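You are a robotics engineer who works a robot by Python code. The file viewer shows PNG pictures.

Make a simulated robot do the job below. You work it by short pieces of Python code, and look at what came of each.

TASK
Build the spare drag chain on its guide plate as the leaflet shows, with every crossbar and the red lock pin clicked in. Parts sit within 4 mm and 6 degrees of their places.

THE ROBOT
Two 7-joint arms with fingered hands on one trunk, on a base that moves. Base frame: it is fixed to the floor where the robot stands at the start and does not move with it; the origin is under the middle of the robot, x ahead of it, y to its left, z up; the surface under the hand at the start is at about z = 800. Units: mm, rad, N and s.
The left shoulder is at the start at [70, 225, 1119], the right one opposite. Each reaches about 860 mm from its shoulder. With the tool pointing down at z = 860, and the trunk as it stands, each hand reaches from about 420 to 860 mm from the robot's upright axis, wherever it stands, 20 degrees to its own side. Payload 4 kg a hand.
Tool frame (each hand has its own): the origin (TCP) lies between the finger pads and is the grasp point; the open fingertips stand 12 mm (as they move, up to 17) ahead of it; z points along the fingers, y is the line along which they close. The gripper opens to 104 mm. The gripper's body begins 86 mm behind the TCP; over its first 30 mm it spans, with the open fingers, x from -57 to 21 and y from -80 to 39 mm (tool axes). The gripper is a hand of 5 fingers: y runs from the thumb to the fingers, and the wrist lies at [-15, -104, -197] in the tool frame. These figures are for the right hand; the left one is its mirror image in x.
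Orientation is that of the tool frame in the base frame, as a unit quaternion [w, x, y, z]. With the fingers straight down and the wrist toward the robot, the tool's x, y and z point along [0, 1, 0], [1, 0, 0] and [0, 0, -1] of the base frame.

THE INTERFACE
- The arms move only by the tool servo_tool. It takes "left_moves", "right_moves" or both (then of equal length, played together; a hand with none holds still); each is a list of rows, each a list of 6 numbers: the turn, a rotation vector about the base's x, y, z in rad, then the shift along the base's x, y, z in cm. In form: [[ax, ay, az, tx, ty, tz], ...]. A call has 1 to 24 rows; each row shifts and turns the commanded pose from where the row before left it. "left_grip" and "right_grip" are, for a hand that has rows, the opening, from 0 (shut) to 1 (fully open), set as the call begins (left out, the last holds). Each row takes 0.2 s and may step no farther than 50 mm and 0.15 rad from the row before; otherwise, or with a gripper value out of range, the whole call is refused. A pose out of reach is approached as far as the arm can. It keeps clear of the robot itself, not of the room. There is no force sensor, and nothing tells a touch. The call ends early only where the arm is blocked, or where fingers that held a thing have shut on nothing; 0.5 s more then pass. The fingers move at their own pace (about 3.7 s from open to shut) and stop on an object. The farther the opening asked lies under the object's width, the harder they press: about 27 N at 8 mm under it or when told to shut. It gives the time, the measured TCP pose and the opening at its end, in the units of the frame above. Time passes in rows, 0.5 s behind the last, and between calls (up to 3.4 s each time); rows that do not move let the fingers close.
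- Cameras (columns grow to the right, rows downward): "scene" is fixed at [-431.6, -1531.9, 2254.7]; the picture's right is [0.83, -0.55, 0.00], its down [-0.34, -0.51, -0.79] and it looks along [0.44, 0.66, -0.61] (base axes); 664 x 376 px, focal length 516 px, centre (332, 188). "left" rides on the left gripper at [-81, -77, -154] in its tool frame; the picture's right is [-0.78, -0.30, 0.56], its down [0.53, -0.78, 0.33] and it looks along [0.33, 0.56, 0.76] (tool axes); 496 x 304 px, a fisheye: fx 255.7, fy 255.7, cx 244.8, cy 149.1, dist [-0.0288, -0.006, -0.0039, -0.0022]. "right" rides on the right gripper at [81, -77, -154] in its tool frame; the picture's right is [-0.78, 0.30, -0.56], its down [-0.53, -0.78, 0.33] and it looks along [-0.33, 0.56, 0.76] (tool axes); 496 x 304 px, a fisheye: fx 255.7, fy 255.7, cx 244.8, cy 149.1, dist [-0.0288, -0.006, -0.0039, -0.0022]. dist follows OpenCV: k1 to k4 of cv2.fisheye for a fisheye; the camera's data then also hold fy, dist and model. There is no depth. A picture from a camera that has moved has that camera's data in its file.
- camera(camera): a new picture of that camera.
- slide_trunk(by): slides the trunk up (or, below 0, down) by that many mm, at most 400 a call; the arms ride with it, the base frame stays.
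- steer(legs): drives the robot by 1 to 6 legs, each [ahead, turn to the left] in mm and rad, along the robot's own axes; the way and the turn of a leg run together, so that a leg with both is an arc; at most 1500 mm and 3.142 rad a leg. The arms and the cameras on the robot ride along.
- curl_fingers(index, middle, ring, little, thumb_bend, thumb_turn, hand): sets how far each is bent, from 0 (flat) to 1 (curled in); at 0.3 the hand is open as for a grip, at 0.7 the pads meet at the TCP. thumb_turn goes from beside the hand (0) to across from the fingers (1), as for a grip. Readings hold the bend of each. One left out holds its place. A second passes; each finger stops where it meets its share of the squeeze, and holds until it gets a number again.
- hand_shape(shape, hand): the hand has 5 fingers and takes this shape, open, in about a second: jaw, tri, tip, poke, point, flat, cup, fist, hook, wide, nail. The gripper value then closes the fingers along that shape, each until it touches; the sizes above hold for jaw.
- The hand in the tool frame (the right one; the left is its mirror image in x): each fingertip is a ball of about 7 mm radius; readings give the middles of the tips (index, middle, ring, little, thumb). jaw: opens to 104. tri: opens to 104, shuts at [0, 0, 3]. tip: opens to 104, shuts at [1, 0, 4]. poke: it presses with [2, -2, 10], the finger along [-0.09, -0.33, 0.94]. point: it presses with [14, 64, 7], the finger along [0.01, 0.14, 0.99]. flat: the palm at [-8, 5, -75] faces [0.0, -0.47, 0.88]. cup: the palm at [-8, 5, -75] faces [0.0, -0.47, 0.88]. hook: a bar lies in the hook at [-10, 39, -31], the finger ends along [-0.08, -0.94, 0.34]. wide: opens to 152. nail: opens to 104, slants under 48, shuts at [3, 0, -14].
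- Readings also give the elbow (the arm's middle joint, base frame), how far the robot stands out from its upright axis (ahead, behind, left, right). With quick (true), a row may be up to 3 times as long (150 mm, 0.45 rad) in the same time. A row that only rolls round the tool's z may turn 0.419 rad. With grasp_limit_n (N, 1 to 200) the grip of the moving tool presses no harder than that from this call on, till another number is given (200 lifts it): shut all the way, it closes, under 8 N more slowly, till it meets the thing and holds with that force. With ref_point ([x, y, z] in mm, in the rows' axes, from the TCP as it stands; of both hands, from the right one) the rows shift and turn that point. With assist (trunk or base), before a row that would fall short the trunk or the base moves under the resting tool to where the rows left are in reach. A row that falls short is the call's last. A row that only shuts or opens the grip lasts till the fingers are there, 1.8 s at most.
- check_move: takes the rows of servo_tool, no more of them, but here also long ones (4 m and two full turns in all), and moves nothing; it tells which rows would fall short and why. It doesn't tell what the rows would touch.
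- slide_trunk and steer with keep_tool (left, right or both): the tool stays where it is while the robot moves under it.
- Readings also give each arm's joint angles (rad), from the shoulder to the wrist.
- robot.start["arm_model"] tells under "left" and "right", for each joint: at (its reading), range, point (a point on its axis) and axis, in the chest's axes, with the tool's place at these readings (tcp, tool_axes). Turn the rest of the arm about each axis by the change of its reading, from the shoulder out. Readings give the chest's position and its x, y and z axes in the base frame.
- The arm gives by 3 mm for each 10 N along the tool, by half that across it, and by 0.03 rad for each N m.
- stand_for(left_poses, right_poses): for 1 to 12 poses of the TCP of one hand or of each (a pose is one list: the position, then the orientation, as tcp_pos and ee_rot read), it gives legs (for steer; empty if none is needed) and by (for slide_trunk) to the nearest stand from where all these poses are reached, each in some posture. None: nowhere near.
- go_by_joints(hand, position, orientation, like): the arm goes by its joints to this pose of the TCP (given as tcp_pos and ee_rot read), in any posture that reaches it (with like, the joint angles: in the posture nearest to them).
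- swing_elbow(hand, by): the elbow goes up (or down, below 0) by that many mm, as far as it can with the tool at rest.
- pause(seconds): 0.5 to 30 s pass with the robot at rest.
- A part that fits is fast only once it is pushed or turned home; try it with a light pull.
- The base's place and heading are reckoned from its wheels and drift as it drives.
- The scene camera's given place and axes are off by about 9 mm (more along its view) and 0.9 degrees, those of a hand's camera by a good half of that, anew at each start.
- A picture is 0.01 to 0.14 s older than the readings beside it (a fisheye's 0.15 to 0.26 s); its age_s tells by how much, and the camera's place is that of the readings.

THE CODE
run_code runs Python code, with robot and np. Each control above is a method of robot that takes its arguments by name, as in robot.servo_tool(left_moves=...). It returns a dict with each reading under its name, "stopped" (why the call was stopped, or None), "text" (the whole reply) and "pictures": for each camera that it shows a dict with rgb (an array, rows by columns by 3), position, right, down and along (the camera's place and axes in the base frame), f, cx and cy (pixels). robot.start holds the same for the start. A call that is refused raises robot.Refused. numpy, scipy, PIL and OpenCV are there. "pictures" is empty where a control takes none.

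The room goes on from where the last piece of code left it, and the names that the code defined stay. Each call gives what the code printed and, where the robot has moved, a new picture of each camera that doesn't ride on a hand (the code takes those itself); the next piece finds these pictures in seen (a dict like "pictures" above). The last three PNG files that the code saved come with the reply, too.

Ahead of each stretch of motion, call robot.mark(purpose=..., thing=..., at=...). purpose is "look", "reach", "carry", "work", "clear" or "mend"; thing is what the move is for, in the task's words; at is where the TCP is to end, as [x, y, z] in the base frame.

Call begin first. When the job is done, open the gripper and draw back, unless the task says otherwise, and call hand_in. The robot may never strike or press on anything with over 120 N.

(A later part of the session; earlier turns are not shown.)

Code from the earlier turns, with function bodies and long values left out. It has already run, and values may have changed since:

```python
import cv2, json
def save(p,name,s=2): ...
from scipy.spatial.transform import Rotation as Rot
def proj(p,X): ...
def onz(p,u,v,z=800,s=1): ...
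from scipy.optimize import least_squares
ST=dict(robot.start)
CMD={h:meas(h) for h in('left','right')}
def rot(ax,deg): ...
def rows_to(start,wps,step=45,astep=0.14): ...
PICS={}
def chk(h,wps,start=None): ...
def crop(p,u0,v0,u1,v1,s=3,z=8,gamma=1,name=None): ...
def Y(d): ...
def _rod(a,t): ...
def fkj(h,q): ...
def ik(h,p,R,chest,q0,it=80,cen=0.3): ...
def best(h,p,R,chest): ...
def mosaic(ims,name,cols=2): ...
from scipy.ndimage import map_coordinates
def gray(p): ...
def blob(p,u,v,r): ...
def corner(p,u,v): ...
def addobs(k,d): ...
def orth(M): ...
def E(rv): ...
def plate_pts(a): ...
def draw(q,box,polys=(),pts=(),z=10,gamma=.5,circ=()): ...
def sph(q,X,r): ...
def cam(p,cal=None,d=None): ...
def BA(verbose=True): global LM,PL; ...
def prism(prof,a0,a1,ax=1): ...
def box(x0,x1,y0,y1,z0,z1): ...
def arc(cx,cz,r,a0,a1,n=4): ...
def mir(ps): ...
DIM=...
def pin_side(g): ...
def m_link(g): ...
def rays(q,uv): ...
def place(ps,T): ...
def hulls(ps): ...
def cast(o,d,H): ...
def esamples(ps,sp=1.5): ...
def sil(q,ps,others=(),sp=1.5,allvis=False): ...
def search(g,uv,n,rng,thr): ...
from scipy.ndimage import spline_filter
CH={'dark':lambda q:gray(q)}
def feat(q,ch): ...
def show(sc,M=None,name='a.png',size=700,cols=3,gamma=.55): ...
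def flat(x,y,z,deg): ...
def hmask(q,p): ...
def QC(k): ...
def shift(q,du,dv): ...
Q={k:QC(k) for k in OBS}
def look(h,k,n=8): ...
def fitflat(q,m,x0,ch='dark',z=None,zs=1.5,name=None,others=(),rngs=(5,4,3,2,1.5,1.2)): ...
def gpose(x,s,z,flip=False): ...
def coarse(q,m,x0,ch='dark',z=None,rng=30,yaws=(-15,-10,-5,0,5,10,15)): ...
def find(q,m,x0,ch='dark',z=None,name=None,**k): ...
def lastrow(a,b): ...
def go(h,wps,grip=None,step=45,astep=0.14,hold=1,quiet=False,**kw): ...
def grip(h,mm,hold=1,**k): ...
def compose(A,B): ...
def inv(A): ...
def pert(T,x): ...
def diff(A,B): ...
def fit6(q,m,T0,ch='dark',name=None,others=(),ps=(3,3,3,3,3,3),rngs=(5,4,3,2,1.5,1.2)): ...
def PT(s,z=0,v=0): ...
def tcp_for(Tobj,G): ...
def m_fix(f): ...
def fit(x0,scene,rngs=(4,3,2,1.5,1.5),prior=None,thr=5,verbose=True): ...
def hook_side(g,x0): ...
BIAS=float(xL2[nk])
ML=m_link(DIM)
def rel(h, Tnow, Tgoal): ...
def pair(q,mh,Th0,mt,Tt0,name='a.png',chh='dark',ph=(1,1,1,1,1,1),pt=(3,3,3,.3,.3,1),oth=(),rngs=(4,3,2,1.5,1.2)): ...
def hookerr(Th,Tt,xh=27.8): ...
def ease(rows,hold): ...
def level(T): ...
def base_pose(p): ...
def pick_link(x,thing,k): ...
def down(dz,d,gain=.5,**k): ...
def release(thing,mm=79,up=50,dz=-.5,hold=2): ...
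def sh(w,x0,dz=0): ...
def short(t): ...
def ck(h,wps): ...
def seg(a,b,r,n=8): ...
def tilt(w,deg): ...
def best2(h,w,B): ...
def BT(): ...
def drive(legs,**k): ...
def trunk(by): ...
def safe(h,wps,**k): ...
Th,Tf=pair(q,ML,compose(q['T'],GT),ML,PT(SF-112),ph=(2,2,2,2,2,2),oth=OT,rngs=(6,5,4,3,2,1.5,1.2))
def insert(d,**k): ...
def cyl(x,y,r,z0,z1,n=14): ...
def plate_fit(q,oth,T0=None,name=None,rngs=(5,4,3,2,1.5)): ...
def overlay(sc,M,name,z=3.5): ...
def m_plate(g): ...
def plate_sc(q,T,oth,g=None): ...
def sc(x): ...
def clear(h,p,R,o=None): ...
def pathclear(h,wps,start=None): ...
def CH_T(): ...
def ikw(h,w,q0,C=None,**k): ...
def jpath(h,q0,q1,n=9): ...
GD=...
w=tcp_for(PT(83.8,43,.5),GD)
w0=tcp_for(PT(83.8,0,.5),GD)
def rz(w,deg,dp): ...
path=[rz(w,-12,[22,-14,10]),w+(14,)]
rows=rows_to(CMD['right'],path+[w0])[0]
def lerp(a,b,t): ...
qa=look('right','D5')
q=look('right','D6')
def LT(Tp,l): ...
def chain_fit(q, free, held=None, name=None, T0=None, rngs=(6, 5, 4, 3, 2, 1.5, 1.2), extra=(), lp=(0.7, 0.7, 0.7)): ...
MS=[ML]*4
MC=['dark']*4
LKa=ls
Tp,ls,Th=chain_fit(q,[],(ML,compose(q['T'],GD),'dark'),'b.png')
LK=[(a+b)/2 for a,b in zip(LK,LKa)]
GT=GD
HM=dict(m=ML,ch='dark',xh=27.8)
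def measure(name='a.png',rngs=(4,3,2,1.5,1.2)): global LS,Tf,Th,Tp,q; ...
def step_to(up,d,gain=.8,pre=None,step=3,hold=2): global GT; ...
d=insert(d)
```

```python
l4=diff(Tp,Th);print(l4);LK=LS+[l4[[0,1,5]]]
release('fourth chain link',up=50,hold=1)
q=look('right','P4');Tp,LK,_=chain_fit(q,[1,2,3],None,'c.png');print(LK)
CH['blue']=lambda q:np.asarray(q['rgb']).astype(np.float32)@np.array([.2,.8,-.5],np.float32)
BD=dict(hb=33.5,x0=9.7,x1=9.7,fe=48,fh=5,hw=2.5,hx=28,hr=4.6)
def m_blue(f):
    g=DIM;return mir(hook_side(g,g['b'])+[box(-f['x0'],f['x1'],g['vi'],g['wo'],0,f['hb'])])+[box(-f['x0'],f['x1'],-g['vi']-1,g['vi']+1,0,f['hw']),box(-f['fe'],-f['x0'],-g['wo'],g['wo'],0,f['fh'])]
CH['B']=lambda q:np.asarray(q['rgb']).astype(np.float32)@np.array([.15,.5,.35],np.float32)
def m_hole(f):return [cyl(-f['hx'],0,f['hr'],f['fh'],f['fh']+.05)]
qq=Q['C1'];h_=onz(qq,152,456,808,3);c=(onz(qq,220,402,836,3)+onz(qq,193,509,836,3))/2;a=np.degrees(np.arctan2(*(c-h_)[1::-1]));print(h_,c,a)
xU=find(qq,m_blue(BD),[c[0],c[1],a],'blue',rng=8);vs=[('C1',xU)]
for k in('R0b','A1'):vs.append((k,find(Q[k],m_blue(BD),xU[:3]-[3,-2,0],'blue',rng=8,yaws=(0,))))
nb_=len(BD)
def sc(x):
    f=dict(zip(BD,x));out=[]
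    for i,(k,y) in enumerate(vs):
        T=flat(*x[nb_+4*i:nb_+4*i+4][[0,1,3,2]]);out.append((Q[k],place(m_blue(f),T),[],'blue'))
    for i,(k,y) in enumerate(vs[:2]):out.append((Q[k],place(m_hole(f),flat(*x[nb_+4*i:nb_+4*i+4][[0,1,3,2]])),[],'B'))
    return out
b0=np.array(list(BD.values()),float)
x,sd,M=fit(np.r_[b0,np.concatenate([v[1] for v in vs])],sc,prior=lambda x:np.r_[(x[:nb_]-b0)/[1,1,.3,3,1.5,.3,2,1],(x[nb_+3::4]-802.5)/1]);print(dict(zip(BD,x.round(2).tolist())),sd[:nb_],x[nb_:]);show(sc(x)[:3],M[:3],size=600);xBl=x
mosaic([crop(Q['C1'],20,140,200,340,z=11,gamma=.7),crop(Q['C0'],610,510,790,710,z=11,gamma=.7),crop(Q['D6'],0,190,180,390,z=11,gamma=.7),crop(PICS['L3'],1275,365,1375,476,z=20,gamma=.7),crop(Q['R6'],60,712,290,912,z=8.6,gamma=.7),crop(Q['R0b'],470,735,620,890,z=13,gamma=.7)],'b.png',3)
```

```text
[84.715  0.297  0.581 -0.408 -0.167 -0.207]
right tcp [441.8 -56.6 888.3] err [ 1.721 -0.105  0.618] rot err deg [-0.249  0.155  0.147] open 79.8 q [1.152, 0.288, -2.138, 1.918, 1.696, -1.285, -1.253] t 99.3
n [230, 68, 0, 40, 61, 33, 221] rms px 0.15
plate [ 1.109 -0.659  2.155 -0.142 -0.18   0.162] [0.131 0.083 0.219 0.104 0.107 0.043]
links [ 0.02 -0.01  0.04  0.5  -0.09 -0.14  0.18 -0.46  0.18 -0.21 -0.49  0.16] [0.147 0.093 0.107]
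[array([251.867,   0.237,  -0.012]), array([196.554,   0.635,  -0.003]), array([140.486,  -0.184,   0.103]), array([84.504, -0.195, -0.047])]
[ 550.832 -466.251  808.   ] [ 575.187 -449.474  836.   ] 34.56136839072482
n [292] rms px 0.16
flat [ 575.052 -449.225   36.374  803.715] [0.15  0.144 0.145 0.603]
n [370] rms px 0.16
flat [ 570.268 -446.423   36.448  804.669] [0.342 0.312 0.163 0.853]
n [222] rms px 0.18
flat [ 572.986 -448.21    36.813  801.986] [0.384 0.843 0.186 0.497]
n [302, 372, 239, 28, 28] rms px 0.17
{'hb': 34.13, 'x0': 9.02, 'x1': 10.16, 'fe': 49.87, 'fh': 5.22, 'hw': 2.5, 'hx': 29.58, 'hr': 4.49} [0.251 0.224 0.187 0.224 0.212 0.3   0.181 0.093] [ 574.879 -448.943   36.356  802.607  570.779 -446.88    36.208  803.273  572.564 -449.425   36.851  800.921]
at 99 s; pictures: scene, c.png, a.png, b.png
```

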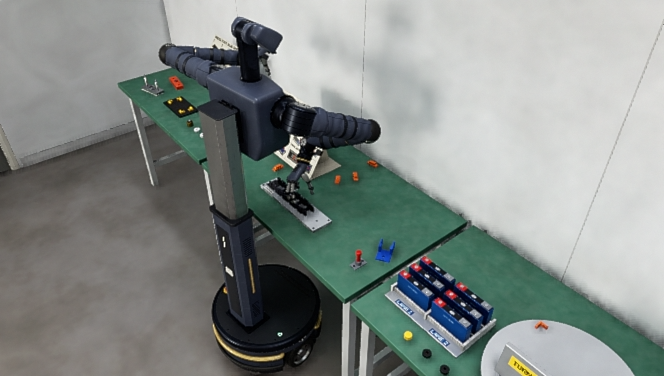

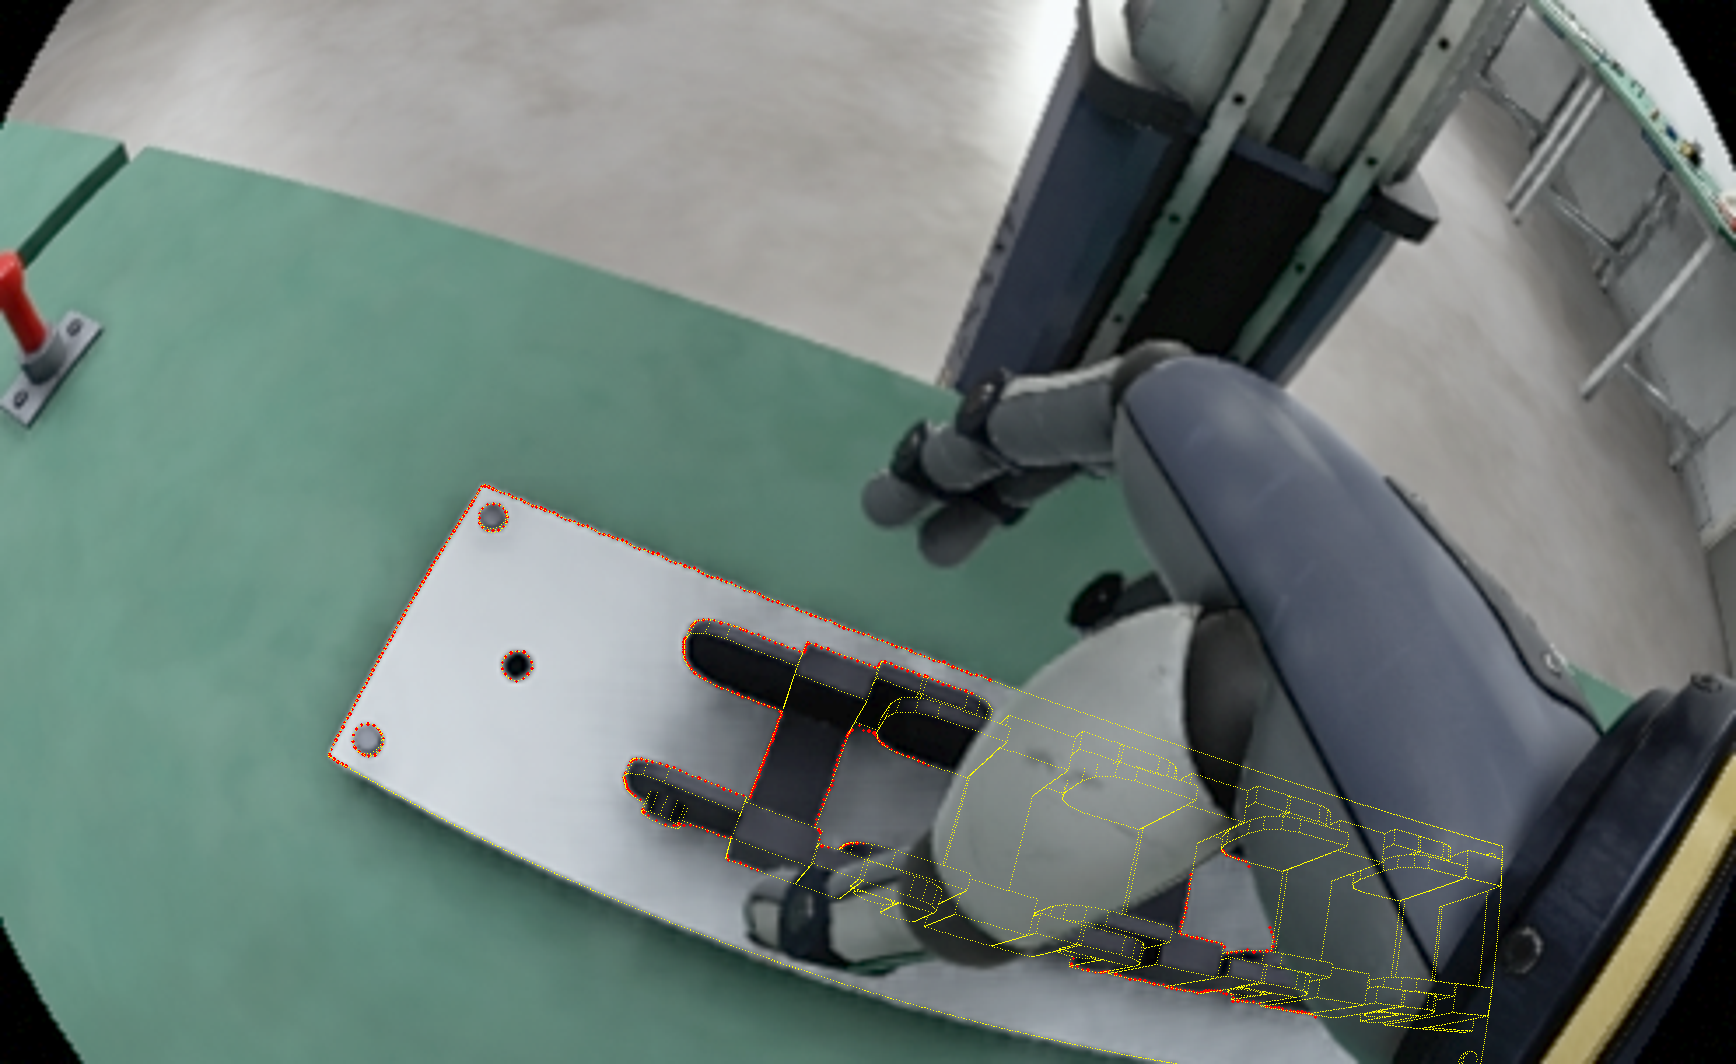

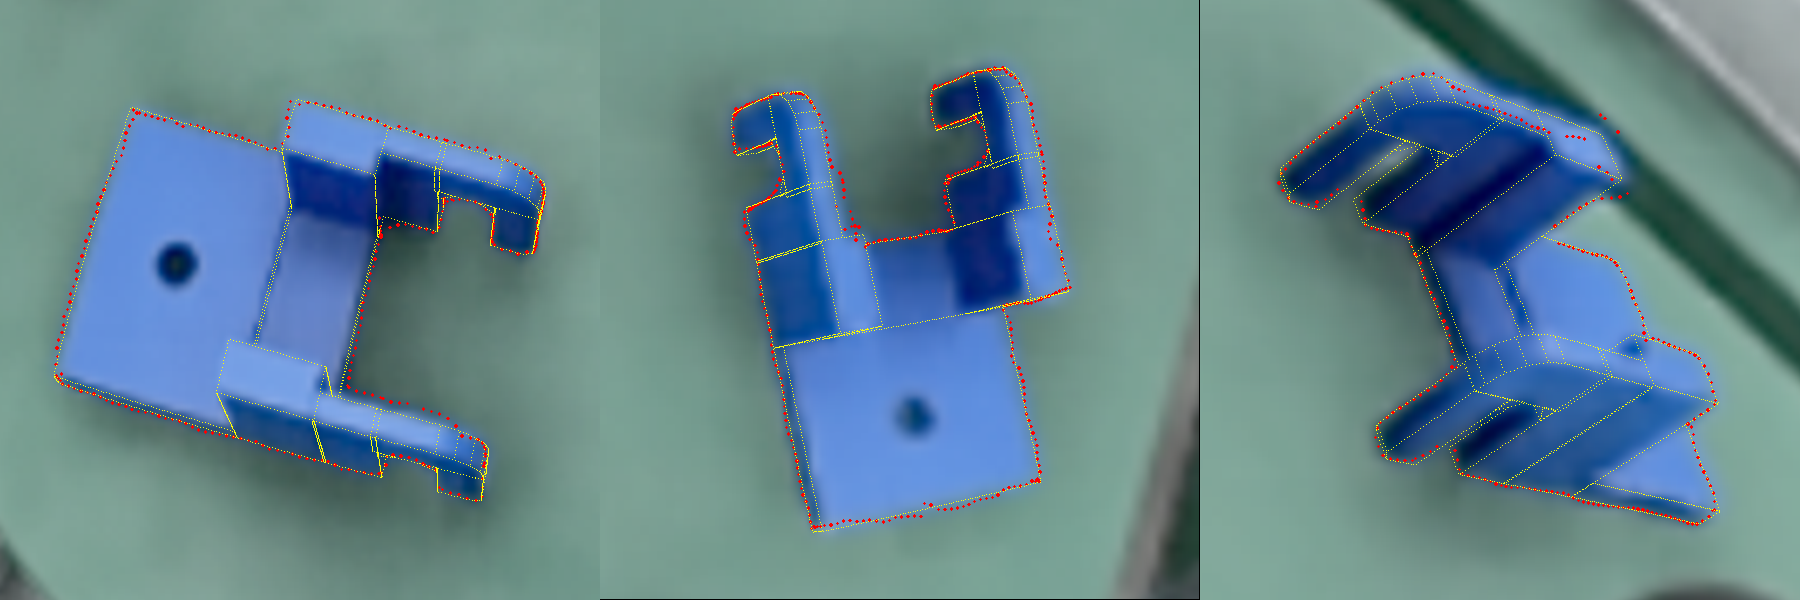

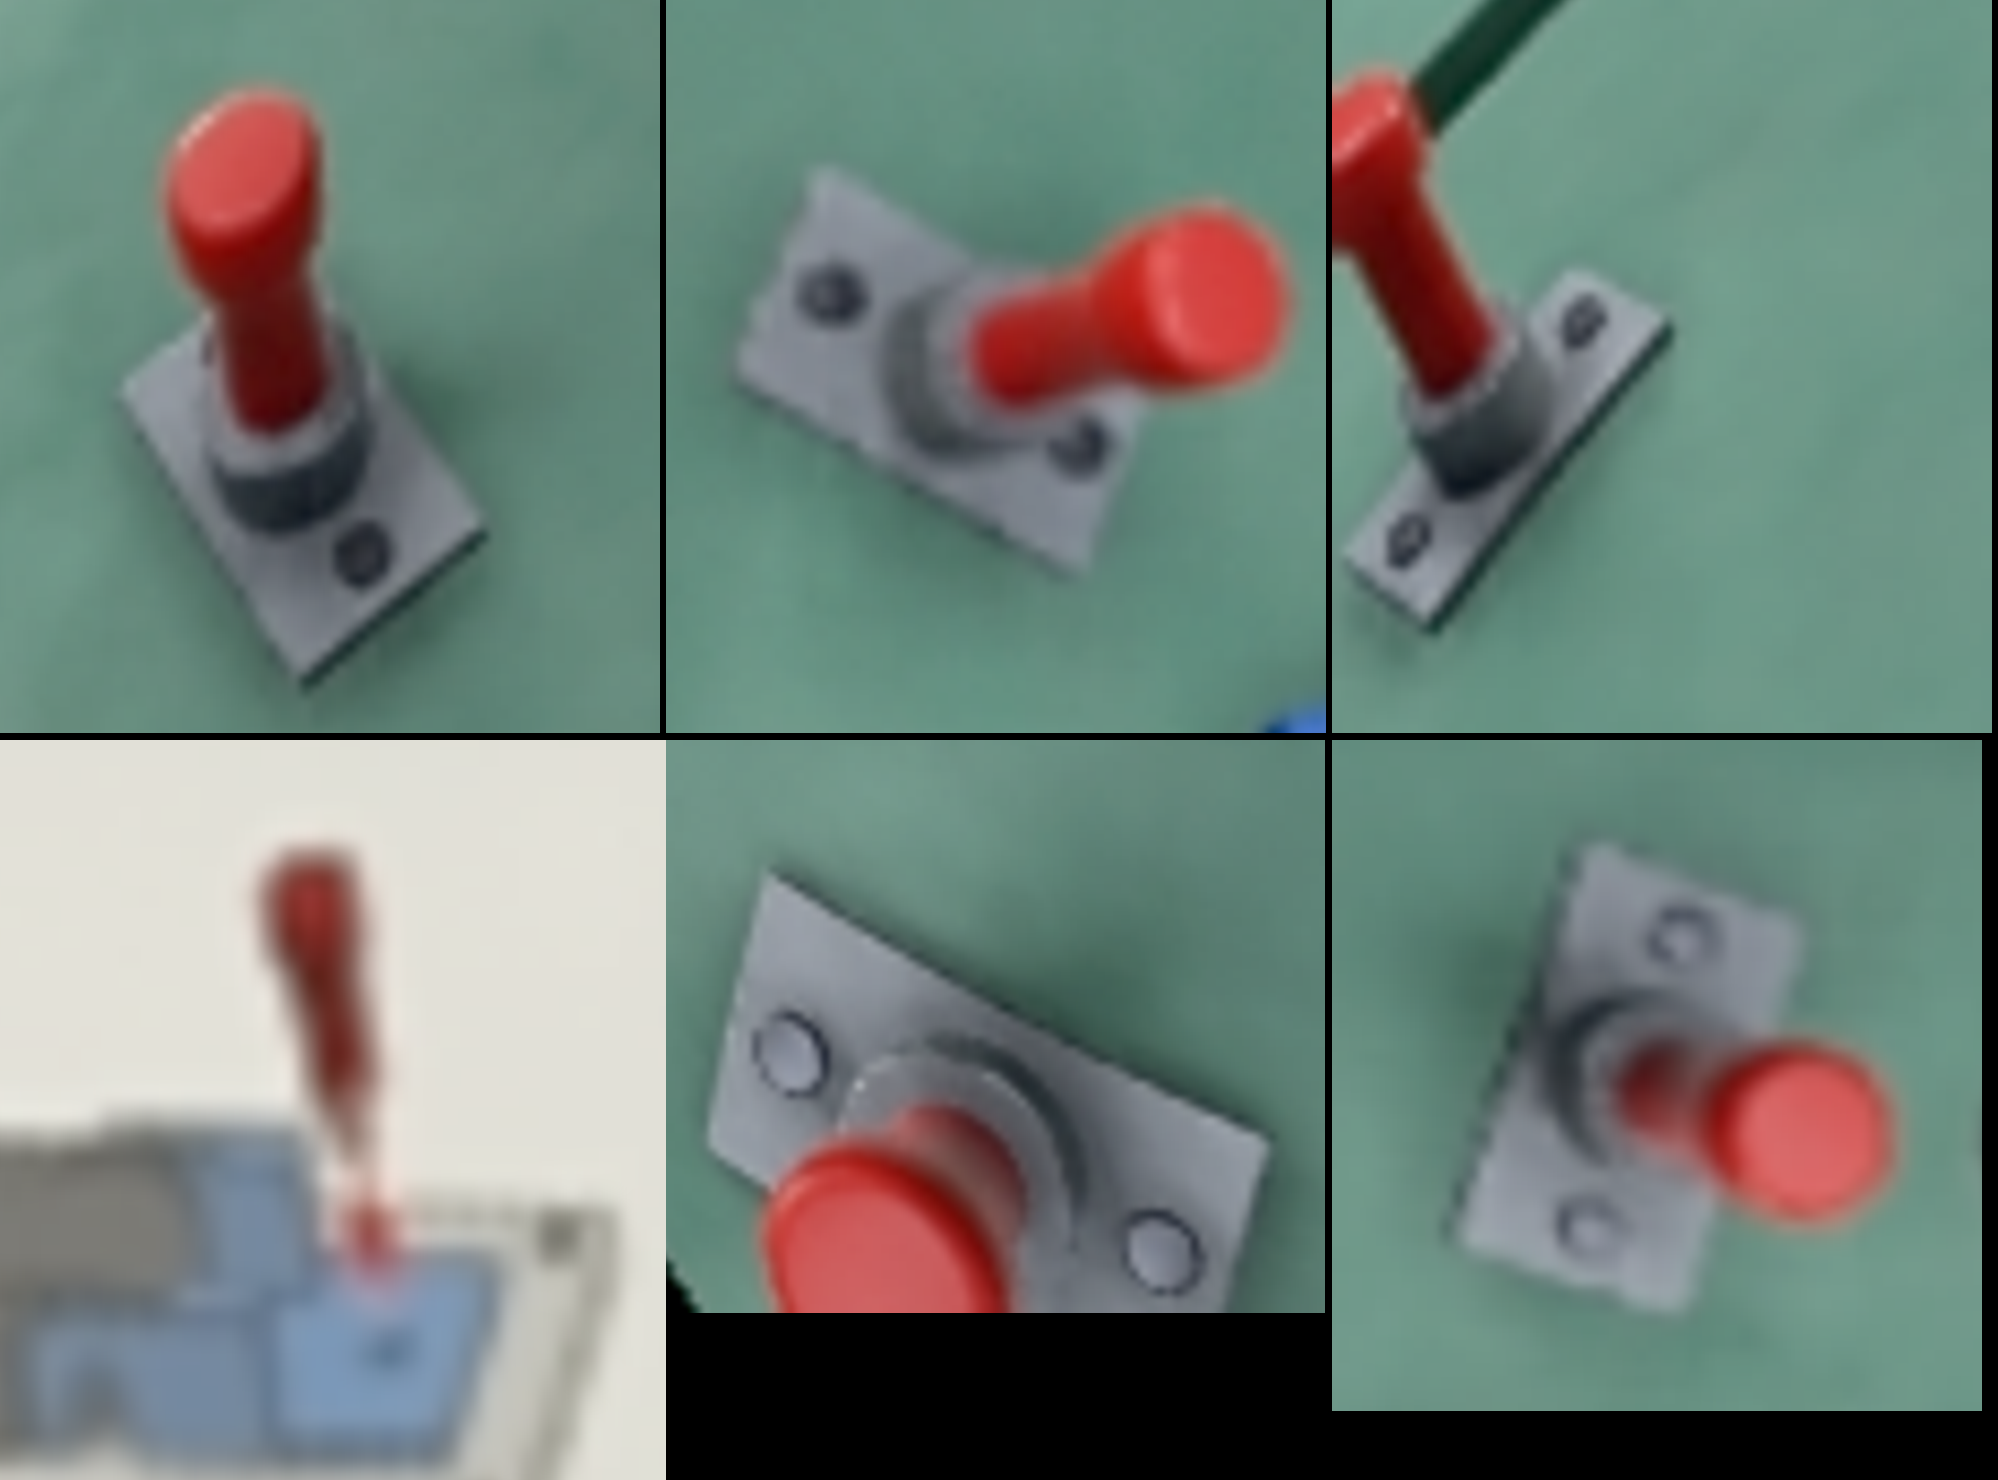

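```python
BD=dict(zip(BD,xBl[:nb_].tolist()));MB=m_blue(BD);xU=xBl[nb_:nb_+4]
gU=tilt(gpose(xU,6.3,21.5,True),20)
path=[(CMD['right'][0]+[10,-40,5],rot('z',-6)@CMD['right'][1]),rz(gU,4,[-10,35,52]),(gU[0]+[0,0,36],gU[1])]
print(ck('right',path+[gU]))
robot.mark(purpose='reach',thing='blue end bracket',at=gU[0].tolist())
safe('right',path,hold=2)
q=look('right','U1');save(q,'b.png',3);xU=find(q,MB,xU,'blue',name='a.png')
```

```text
every row is in reach
right tcp [ 583.  -445.8  860.5] err [ 3.047 -0.592  0.2  ] rot err deg [0.314 0.496 0.491] open 79.8 q [1.126, 1.285, -2.098, 1.225, 2.204, -1.309, -2.276] t 102.2
n [223] rms px 0.15
flat [ 576.282 -446.953   36.385  800.906] [0.11  0.143 0.128 0.36 ]
at 102 s; pictures: scene, b.png, a.png
```

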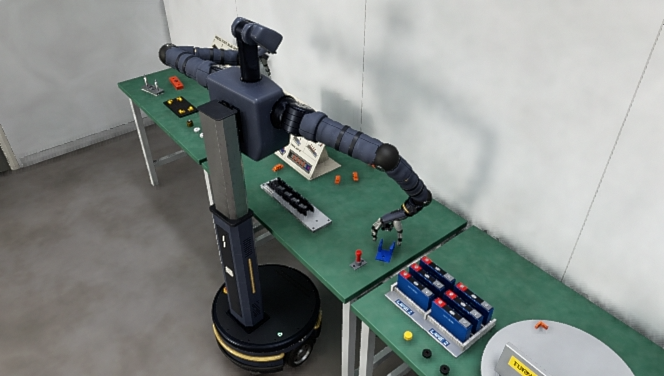

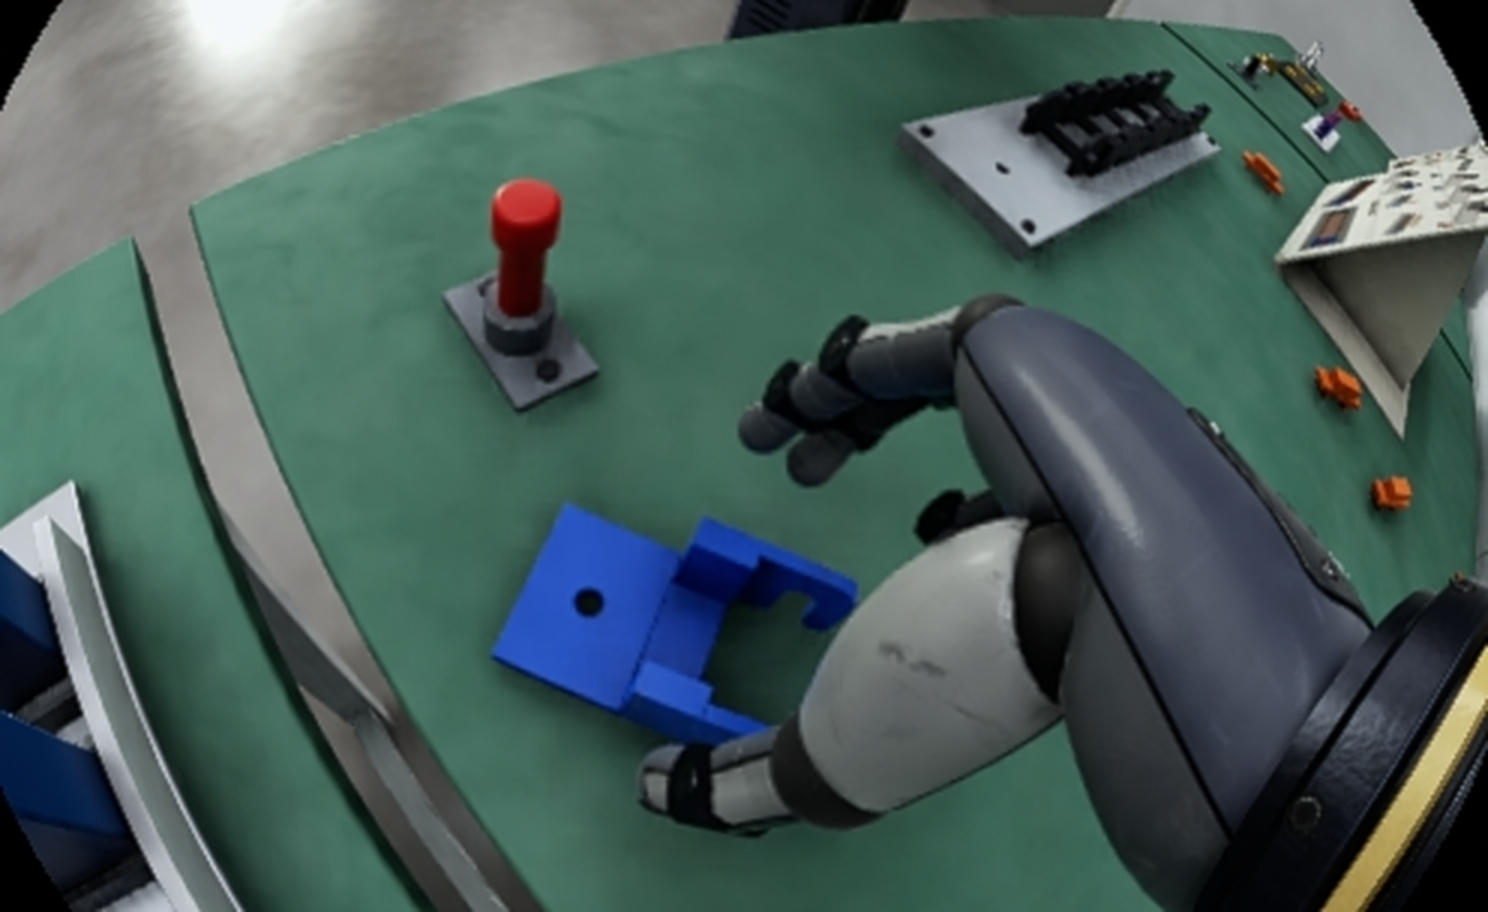

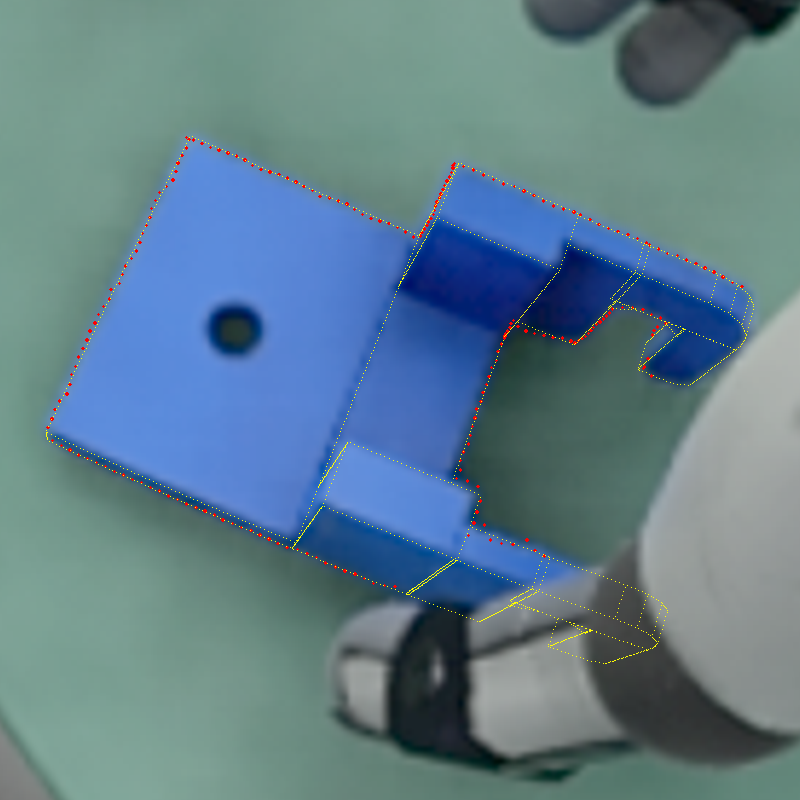

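```python
gU=tilt(gpose(xU,6.3,20.5,True),20)
robot.mark(purpose='reach',thing='blue end bracket',at=gU[0].tolist())
go('right',[gU],step=15,hold=1)
q=look('right','U2',4);y=find(q,MB,xU,'blue',rng=20,yaws=(-5,0,5));GT=compose(inv(q['T']),flat(y[0],y[1],y[3],y[2]));print(inv(GT)[0])
assert np.hypot(*(y-xU)[:2])<4
grip('right',44,hold=2)
w=tcp_for(PT(29.5,42,0),GT)
robot.mark(purpose='carry',thing='blue end bracket',at=(w[0]-[0,0,42]).tolist())
safe('right',[(gU[0]+[0,0,12],None,12),rz(gU,4,[-4,25,50]),rz(w,-5,[10,-22,8]),w+(12,)],hold=2)
q=look('right','U3')
Tp,LS,Th=chain_fit(q,[2,3],(MB,compose(q['T'],GT),'blue'),'a.png',lp=(.4,.4,.4));hookerr(Th,LT(Tp,LS[-1]))
Tp,LS,Th2=chain_fit(q,[2,3],(MB,Th,'dark'),None,lp=(.4,.4,.4),T0=level(Tp),rngs=(2,1.5,1.2));hookerr(Th2,LT(Tp,LS[-1]))
fit6(q,MB,Th2,'dark',name='b.png',others=place(ML,LT(Tp,LS[-1])),rngs=(1.5,));
```

```text
right tcp [ 584.9 -444.8  823.1] err [ 3.547 -1.584 -0.2  ] rot err deg [0.314 0.496 0.462] open 79.8 q [1.009, 1.182, -2.075, 1.091, 2.274, -1.267, -2.346] t 103.5
n [217] rms px 0.14
flat [ 575.939 -446.882   36.434  799.243] [0.102 0.121 0.126 0.274]
[ 6.917 -0.942 24.017]
grip None 45.4 [[9.4, 31.0, 3.1], [-8.1, 30.2, 4.3], [-23.7, -7.5, -61.9], [-36.4, -7.3, -68.3], [-0.5, -33.3, 2.8]] 105.2
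right tcp [ 448.9 -112.2  880.4] err [ 2.684 -1.082 -0.647] rot err deg [-0.315  0.198  0.174] open 47.6 q [1.126, 0.518, -2.14, 2.033, 1.566, -1.279, -1.365] t 108.5
n [150, 25, 0, 0, 53, 60, 41, 172] rms px 0.17
plate [ 0.494 -1.117  0.882 -0.307 -0.125  0.3  ] [0.103 0.132 0.359 0.173 0.158 0.052]
links [ 0.    0.    0.    0.02 -0.06  0.03  0.2   0.16  0.01 -0.02 -0.09 -0.13] [0.207 0.141 0.196]
held [-0.393 -1.398  0.676 -1.123  0.571 -0.578] [0.07  0.135 0.281 0.421 0.468 0.186]
hook vs pin (along, side, up, roll, pitch, yaw) [-0.269 -1.359 41.228 -0.751  0.79  -0.641]
n [150, 25, 0, 0, 53, 59, 40, 141] rms px 0.16
plate [ 0.013 -0.018  0.045 -0.328 -0.105  0.005] [0.104 0.132 0.363 0.172 0.16  0.052]
links [ 0.   -0.    0.    0.02 -0.05  0.03  0.19  0.15  0.03 -0.01 -0.09 -0.13] [0.214 0.14  0.196]
held [ 0.186 -0.592  1.486  0.203  1.005  0.089] [0.058 0.113 0.253 0.47  0.601 0.224]
hook vs pin (along, side, up, roll, pitch, yaw) [-0.12  -1.899 42.204 -0.521  1.775 -0.57 ]
n [147] rms px 0.23
fit6 [-0.001 -0.004  0.048 -0.071  0.287  0.103] [0.054 0.111 0.252 0.474 0.618 0.224]
at 109 s; pictures: scene, a.png, b.png
```

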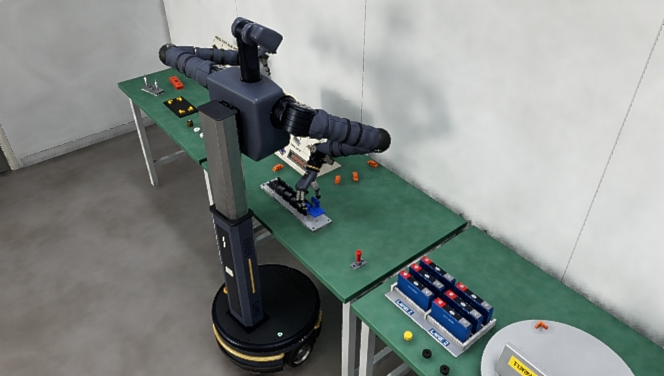

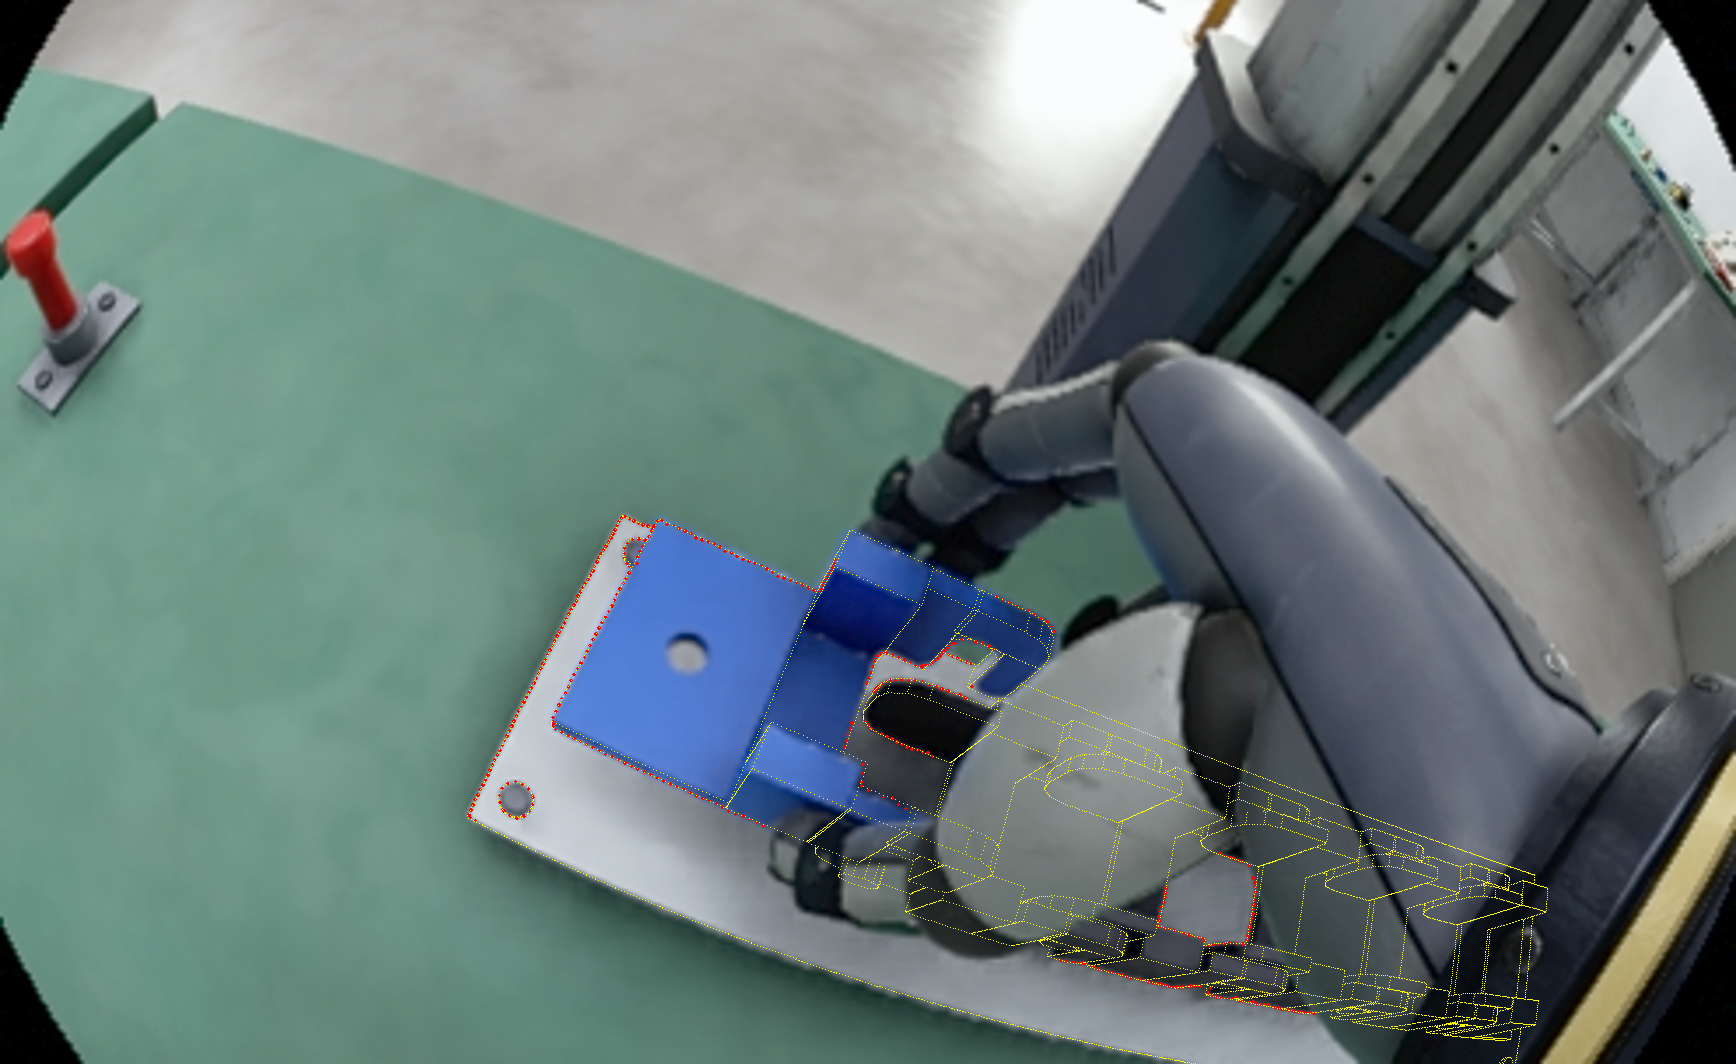

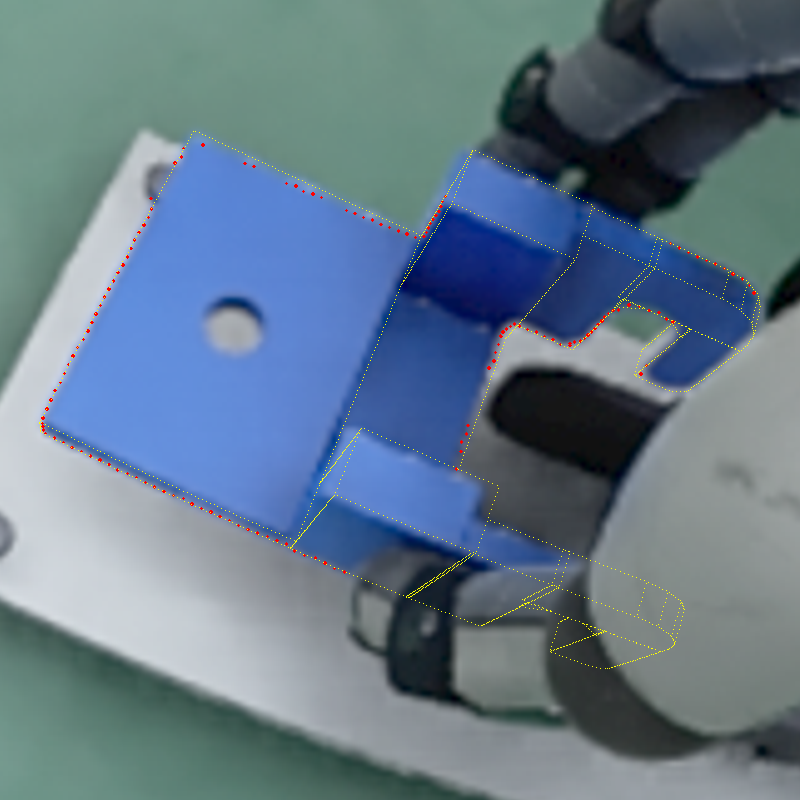

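```python
def castn(o,d,H):
    best=np.full(len(d),1e5);N=np.zeros((len(d),4))
    for e in H:
        a=d@e[:,:3].T;b=-(e[:,:3]@o+e[:,3]);t=b/np.where(np.abs(a)<1e-12,1e-12,a)
        tt=np.where(a<0,t,-np.inf);i=tt.argmax(1);t0=tt.max(1);t1=np.where(a>=0,t,np.inf).min(1)
        m=(t0<t1)&(t0>0)&(t0<best);best[m]=t0[m];N[m]=np.c_[e[i[m],:3],b[i[m]]/3]
    return best,N
def alledges(q,ps,others=(),sp=1.2):
    V=np.concatenate(ps);A,B,t=esamples(ps,sp);X=V[A]*(1-t)+V[B]*t;uv=proj(q,X);e=V[B]-V[A];e/=np.linalg.norm(e,axis=1)[:,None]
    tg=proj(q,X+.1*e)-uv;ln=np.linalg.norm(tg,axis=1);tg/=ln[:,None]+1e-12;n=np.c_[tg[:,1],-tg[:,0]]
    o=q['position'];H=hulls(ps);dist=np.linalg.norm(X-o,axis=1)
    ok=(cast(o,(X-o)/dist[:,None],H+hulls(others))>dist-.3)&(ln*10*dist/q['f']>.25)
    Ns=[castn(o,rays(q,uv+s*n),H)[1] for s in(-1.8,-.15,.15,1.8)];df=lambda a,b:np.linalg.norm((a-b)[:,:3],axis=1)
    ok&=(df(Ns[1],Ns[2])>.8)&(df(Ns[0],Ns[1])<.8)&(df(Ns[2],Ns[3])<.8)
    h_,w_=q['rgb'].shape[:2];ok&=(uv[:,0]>3)&(uv[:,0]<w_-3)&(uv[:,1]>3)&(uv[:,1]<h_-3)
    if q.get('mask') is not None:ok&=q['mask'][np.clip(uv[:,1].astype(int),0,h_-1),np.clip(uv[:,0].astype(int),0,w_-1)]==0
    return A[ok],B[ok],t[ok],uv[ok],n[ok]
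def searchc(q,uv,n,rng,thr):
    if 'YUV' not in q:
        a=cv2.cvtColor(np.asarray(q['rgb']).astype(np.float32)/255,cv2.COLOR_RGB2YCrCb)*255*[1,.7,.7];q['YUV']=[spline_filter(a[...,i]) for i in range(3)]
    s=np.arange(-rng-1,rng+1.01,.25);pts=uv[:,None]+s[None,:,None]*n[:,None];tg=np.c_[-n[:,1],n[:,0]][:,None];gr=0
    for g in q['YUV']:
        pr=sum(map_coordinates(g,[(pts+k*tg)[...,1]-.5,(pts+k*tg)[...,0]-.5],order=3,mode='nearest',prefilter=False) for k in(-.5,.5))/2;gr=gr+(pr[:,4:]-pr[:,:-4])**2
    gr=np.sqrt(gr);s=s[2:-2];pk=np.zeros_like(gr,bool);pk[:,1:-1]=(gr[:,1:-1]>=gr[:,2:])&(gr[:,1:-1]>gr[:,:-2])
    sc=np.where(pk,np.sqrt(gr)*np.exp(-(s/(1.2*rng))**2)*(gr>thr),-1);i=np.clip(sc.argmax(1),1,len(s)-2);r=np.arange(len(i))
    a,b,c=gr[r,i-1],gr[r,i],gr[r,i+1];off=s[i]+.25*np.clip(.5*(a-c)/(a-2*b+c-1e-9),-1,1)
    return off,(sc[r,i]>0)&(b>thr),b
def fit(x0,scene,rngs=(4,3,2,1.5,1.5),prior=None,thr=5,verbose=True):
    x=np.array(x0,float)
    for rng in rngs:
        M=[]
        for q,ps,ot,ch in scene(x):
            A,B,t,uv,n=alledges(q,ps,ot) if ch=='all' else sil(q,ps,ot)
            if len(A)==0:M.append((A,B,t,uv,n,np.zeros(0)));continue
            off,ok,b=searchc(q,uv,n,rng,thr) if ch in('all','silc') else search(feat(q,ch),uv,n,rng,thr);M.append((A[ok],B[ok],t[ok],(uv+off[:,None]*n)[ok],n[ok],np.clip(b[ok]/(5*thr),0,1)))
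        def f(x):
            r=[]
            for (q,ps,ot,ch),(A,B,t,uv,n,w) in zip(scene(x),M):
                V=np.concatenate(ps);e=((proj(q,V[A]*(1-t)+V[B]*t)-uv)*n).sum(1)+(q.get('bias',BIAS) if ch=='dark' else 0);c=rng*.25;r.append(w*np.sign(e)*c*np.sqrt(np.log1p((e/c)**2))/.4)
            if prior:r.append(prior(x))
            return np.concatenate(r)
        s=least_squares(f,x,max_nfev=12,x_scale='jac');x=s.x
    sd=np.sqrt(np.diag(np.linalg.pinv(s.jac.T@s.jac)));N=sum(len(m[0]) for m in M)
    if verbose:print('n',[len(m[0]) for m in M],'rms px %.2f'%(.4*np.sqrt(np.mean(s.fun[:N]**2))))
    return x,sd,M
def m_blue(f):
    g=DIM;return mir(hook_side(g,f['x1'])+[box(-f['x0'],f['x1'],g['vi'],g['wo'],0,g['hh'])])+[box(-f['x0'],f['x1'],-g['vi']-1,g['vi']+1,0,f['hw']),box(-f['fe'],-f['x0'],-f['fw'],f['fw'],0,f['fh'])]
BD.pop('hb',None);BD['fw']=27.5;b0=np.array(list(BD.values()));nb_=len(BD)
vs=[('C1',flat(574.9,-448.9,802.6,36.4),.3),('U1',flat(*xU[[0,1,3,2]]),.3),('U2',flat(*y[[0,1,3,2]]),.3),('U3',Th,1.5)]
def sc(x):
    f=dict(zip(BD,x));Ts=[pert(T,x[nb_+6*i:nb_+6*i+6]) for i,(k,T,a) in enumerate(vs)]
    return [(Q[v[0]],place(m_blue(f),T),[],'all') for v,T in zip(vs,Ts)]+[(Q[v[0]],place(m_hole(f),T),[],'silc') for v,T in zip(vs,Ts)]
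x,sd,M=fit(np.r_[b0,np.zeros(24)],sc,rngs=(2.5,2,1.5,1.2),prior=lambda x:np.r_[(x[:nb_]-b0)/1,x[nb_:]/np.concatenate([[3,3,3,a,a,1] for k,T,a in vs])]);print(dict(zip(BD,x.round(2).tolist())),sd[:nb_]);print(x[nb_:].reshape(-1,6),sd[-6:]);show(sc(x)[:4],M[:4],size=750,cols=2);xBl=x
Th3=pert(Th,x[-6:]);hookerr(Th3,LT(Tp,LS[-1]));print(compose(inv(Th3),q['T'])[0])
```

```text
n [409, 299, 291, 239, 28, 28, 28, 28] rms px 0.14
{'x0': 9.66, 'x1': 9.4, 'fe': 49.87, 'fh': 4.49, 'hw': 2.86, 'hx': 29.92, 'hr': 4.63, 'fw': 27.31} [0.12  0.117 0.149 0.278 0.655 0.128 0.045 0.111]
[[-0.091  0.823 -2.264 -0.08  -0.031 -0.203]
 [-0.182  0.214  0.126 -0.287  0.076 -0.112]
 [-0.321 -0.185  0.742 -0.335  0.077 -0.305]
 [ 0.012 -0.174  0.928  1.005  0.092 -0.307]] [0.103 0.173 0.284 0.17  0.229 0.115]
hook vs pin (along, side, up, roll, pitch, yaw) [-0.29  -1.673 42.087  0.273  0.855 -0.966]
[ 7.023  0.676 22.493]
at 109 s; pictures: a.png
```

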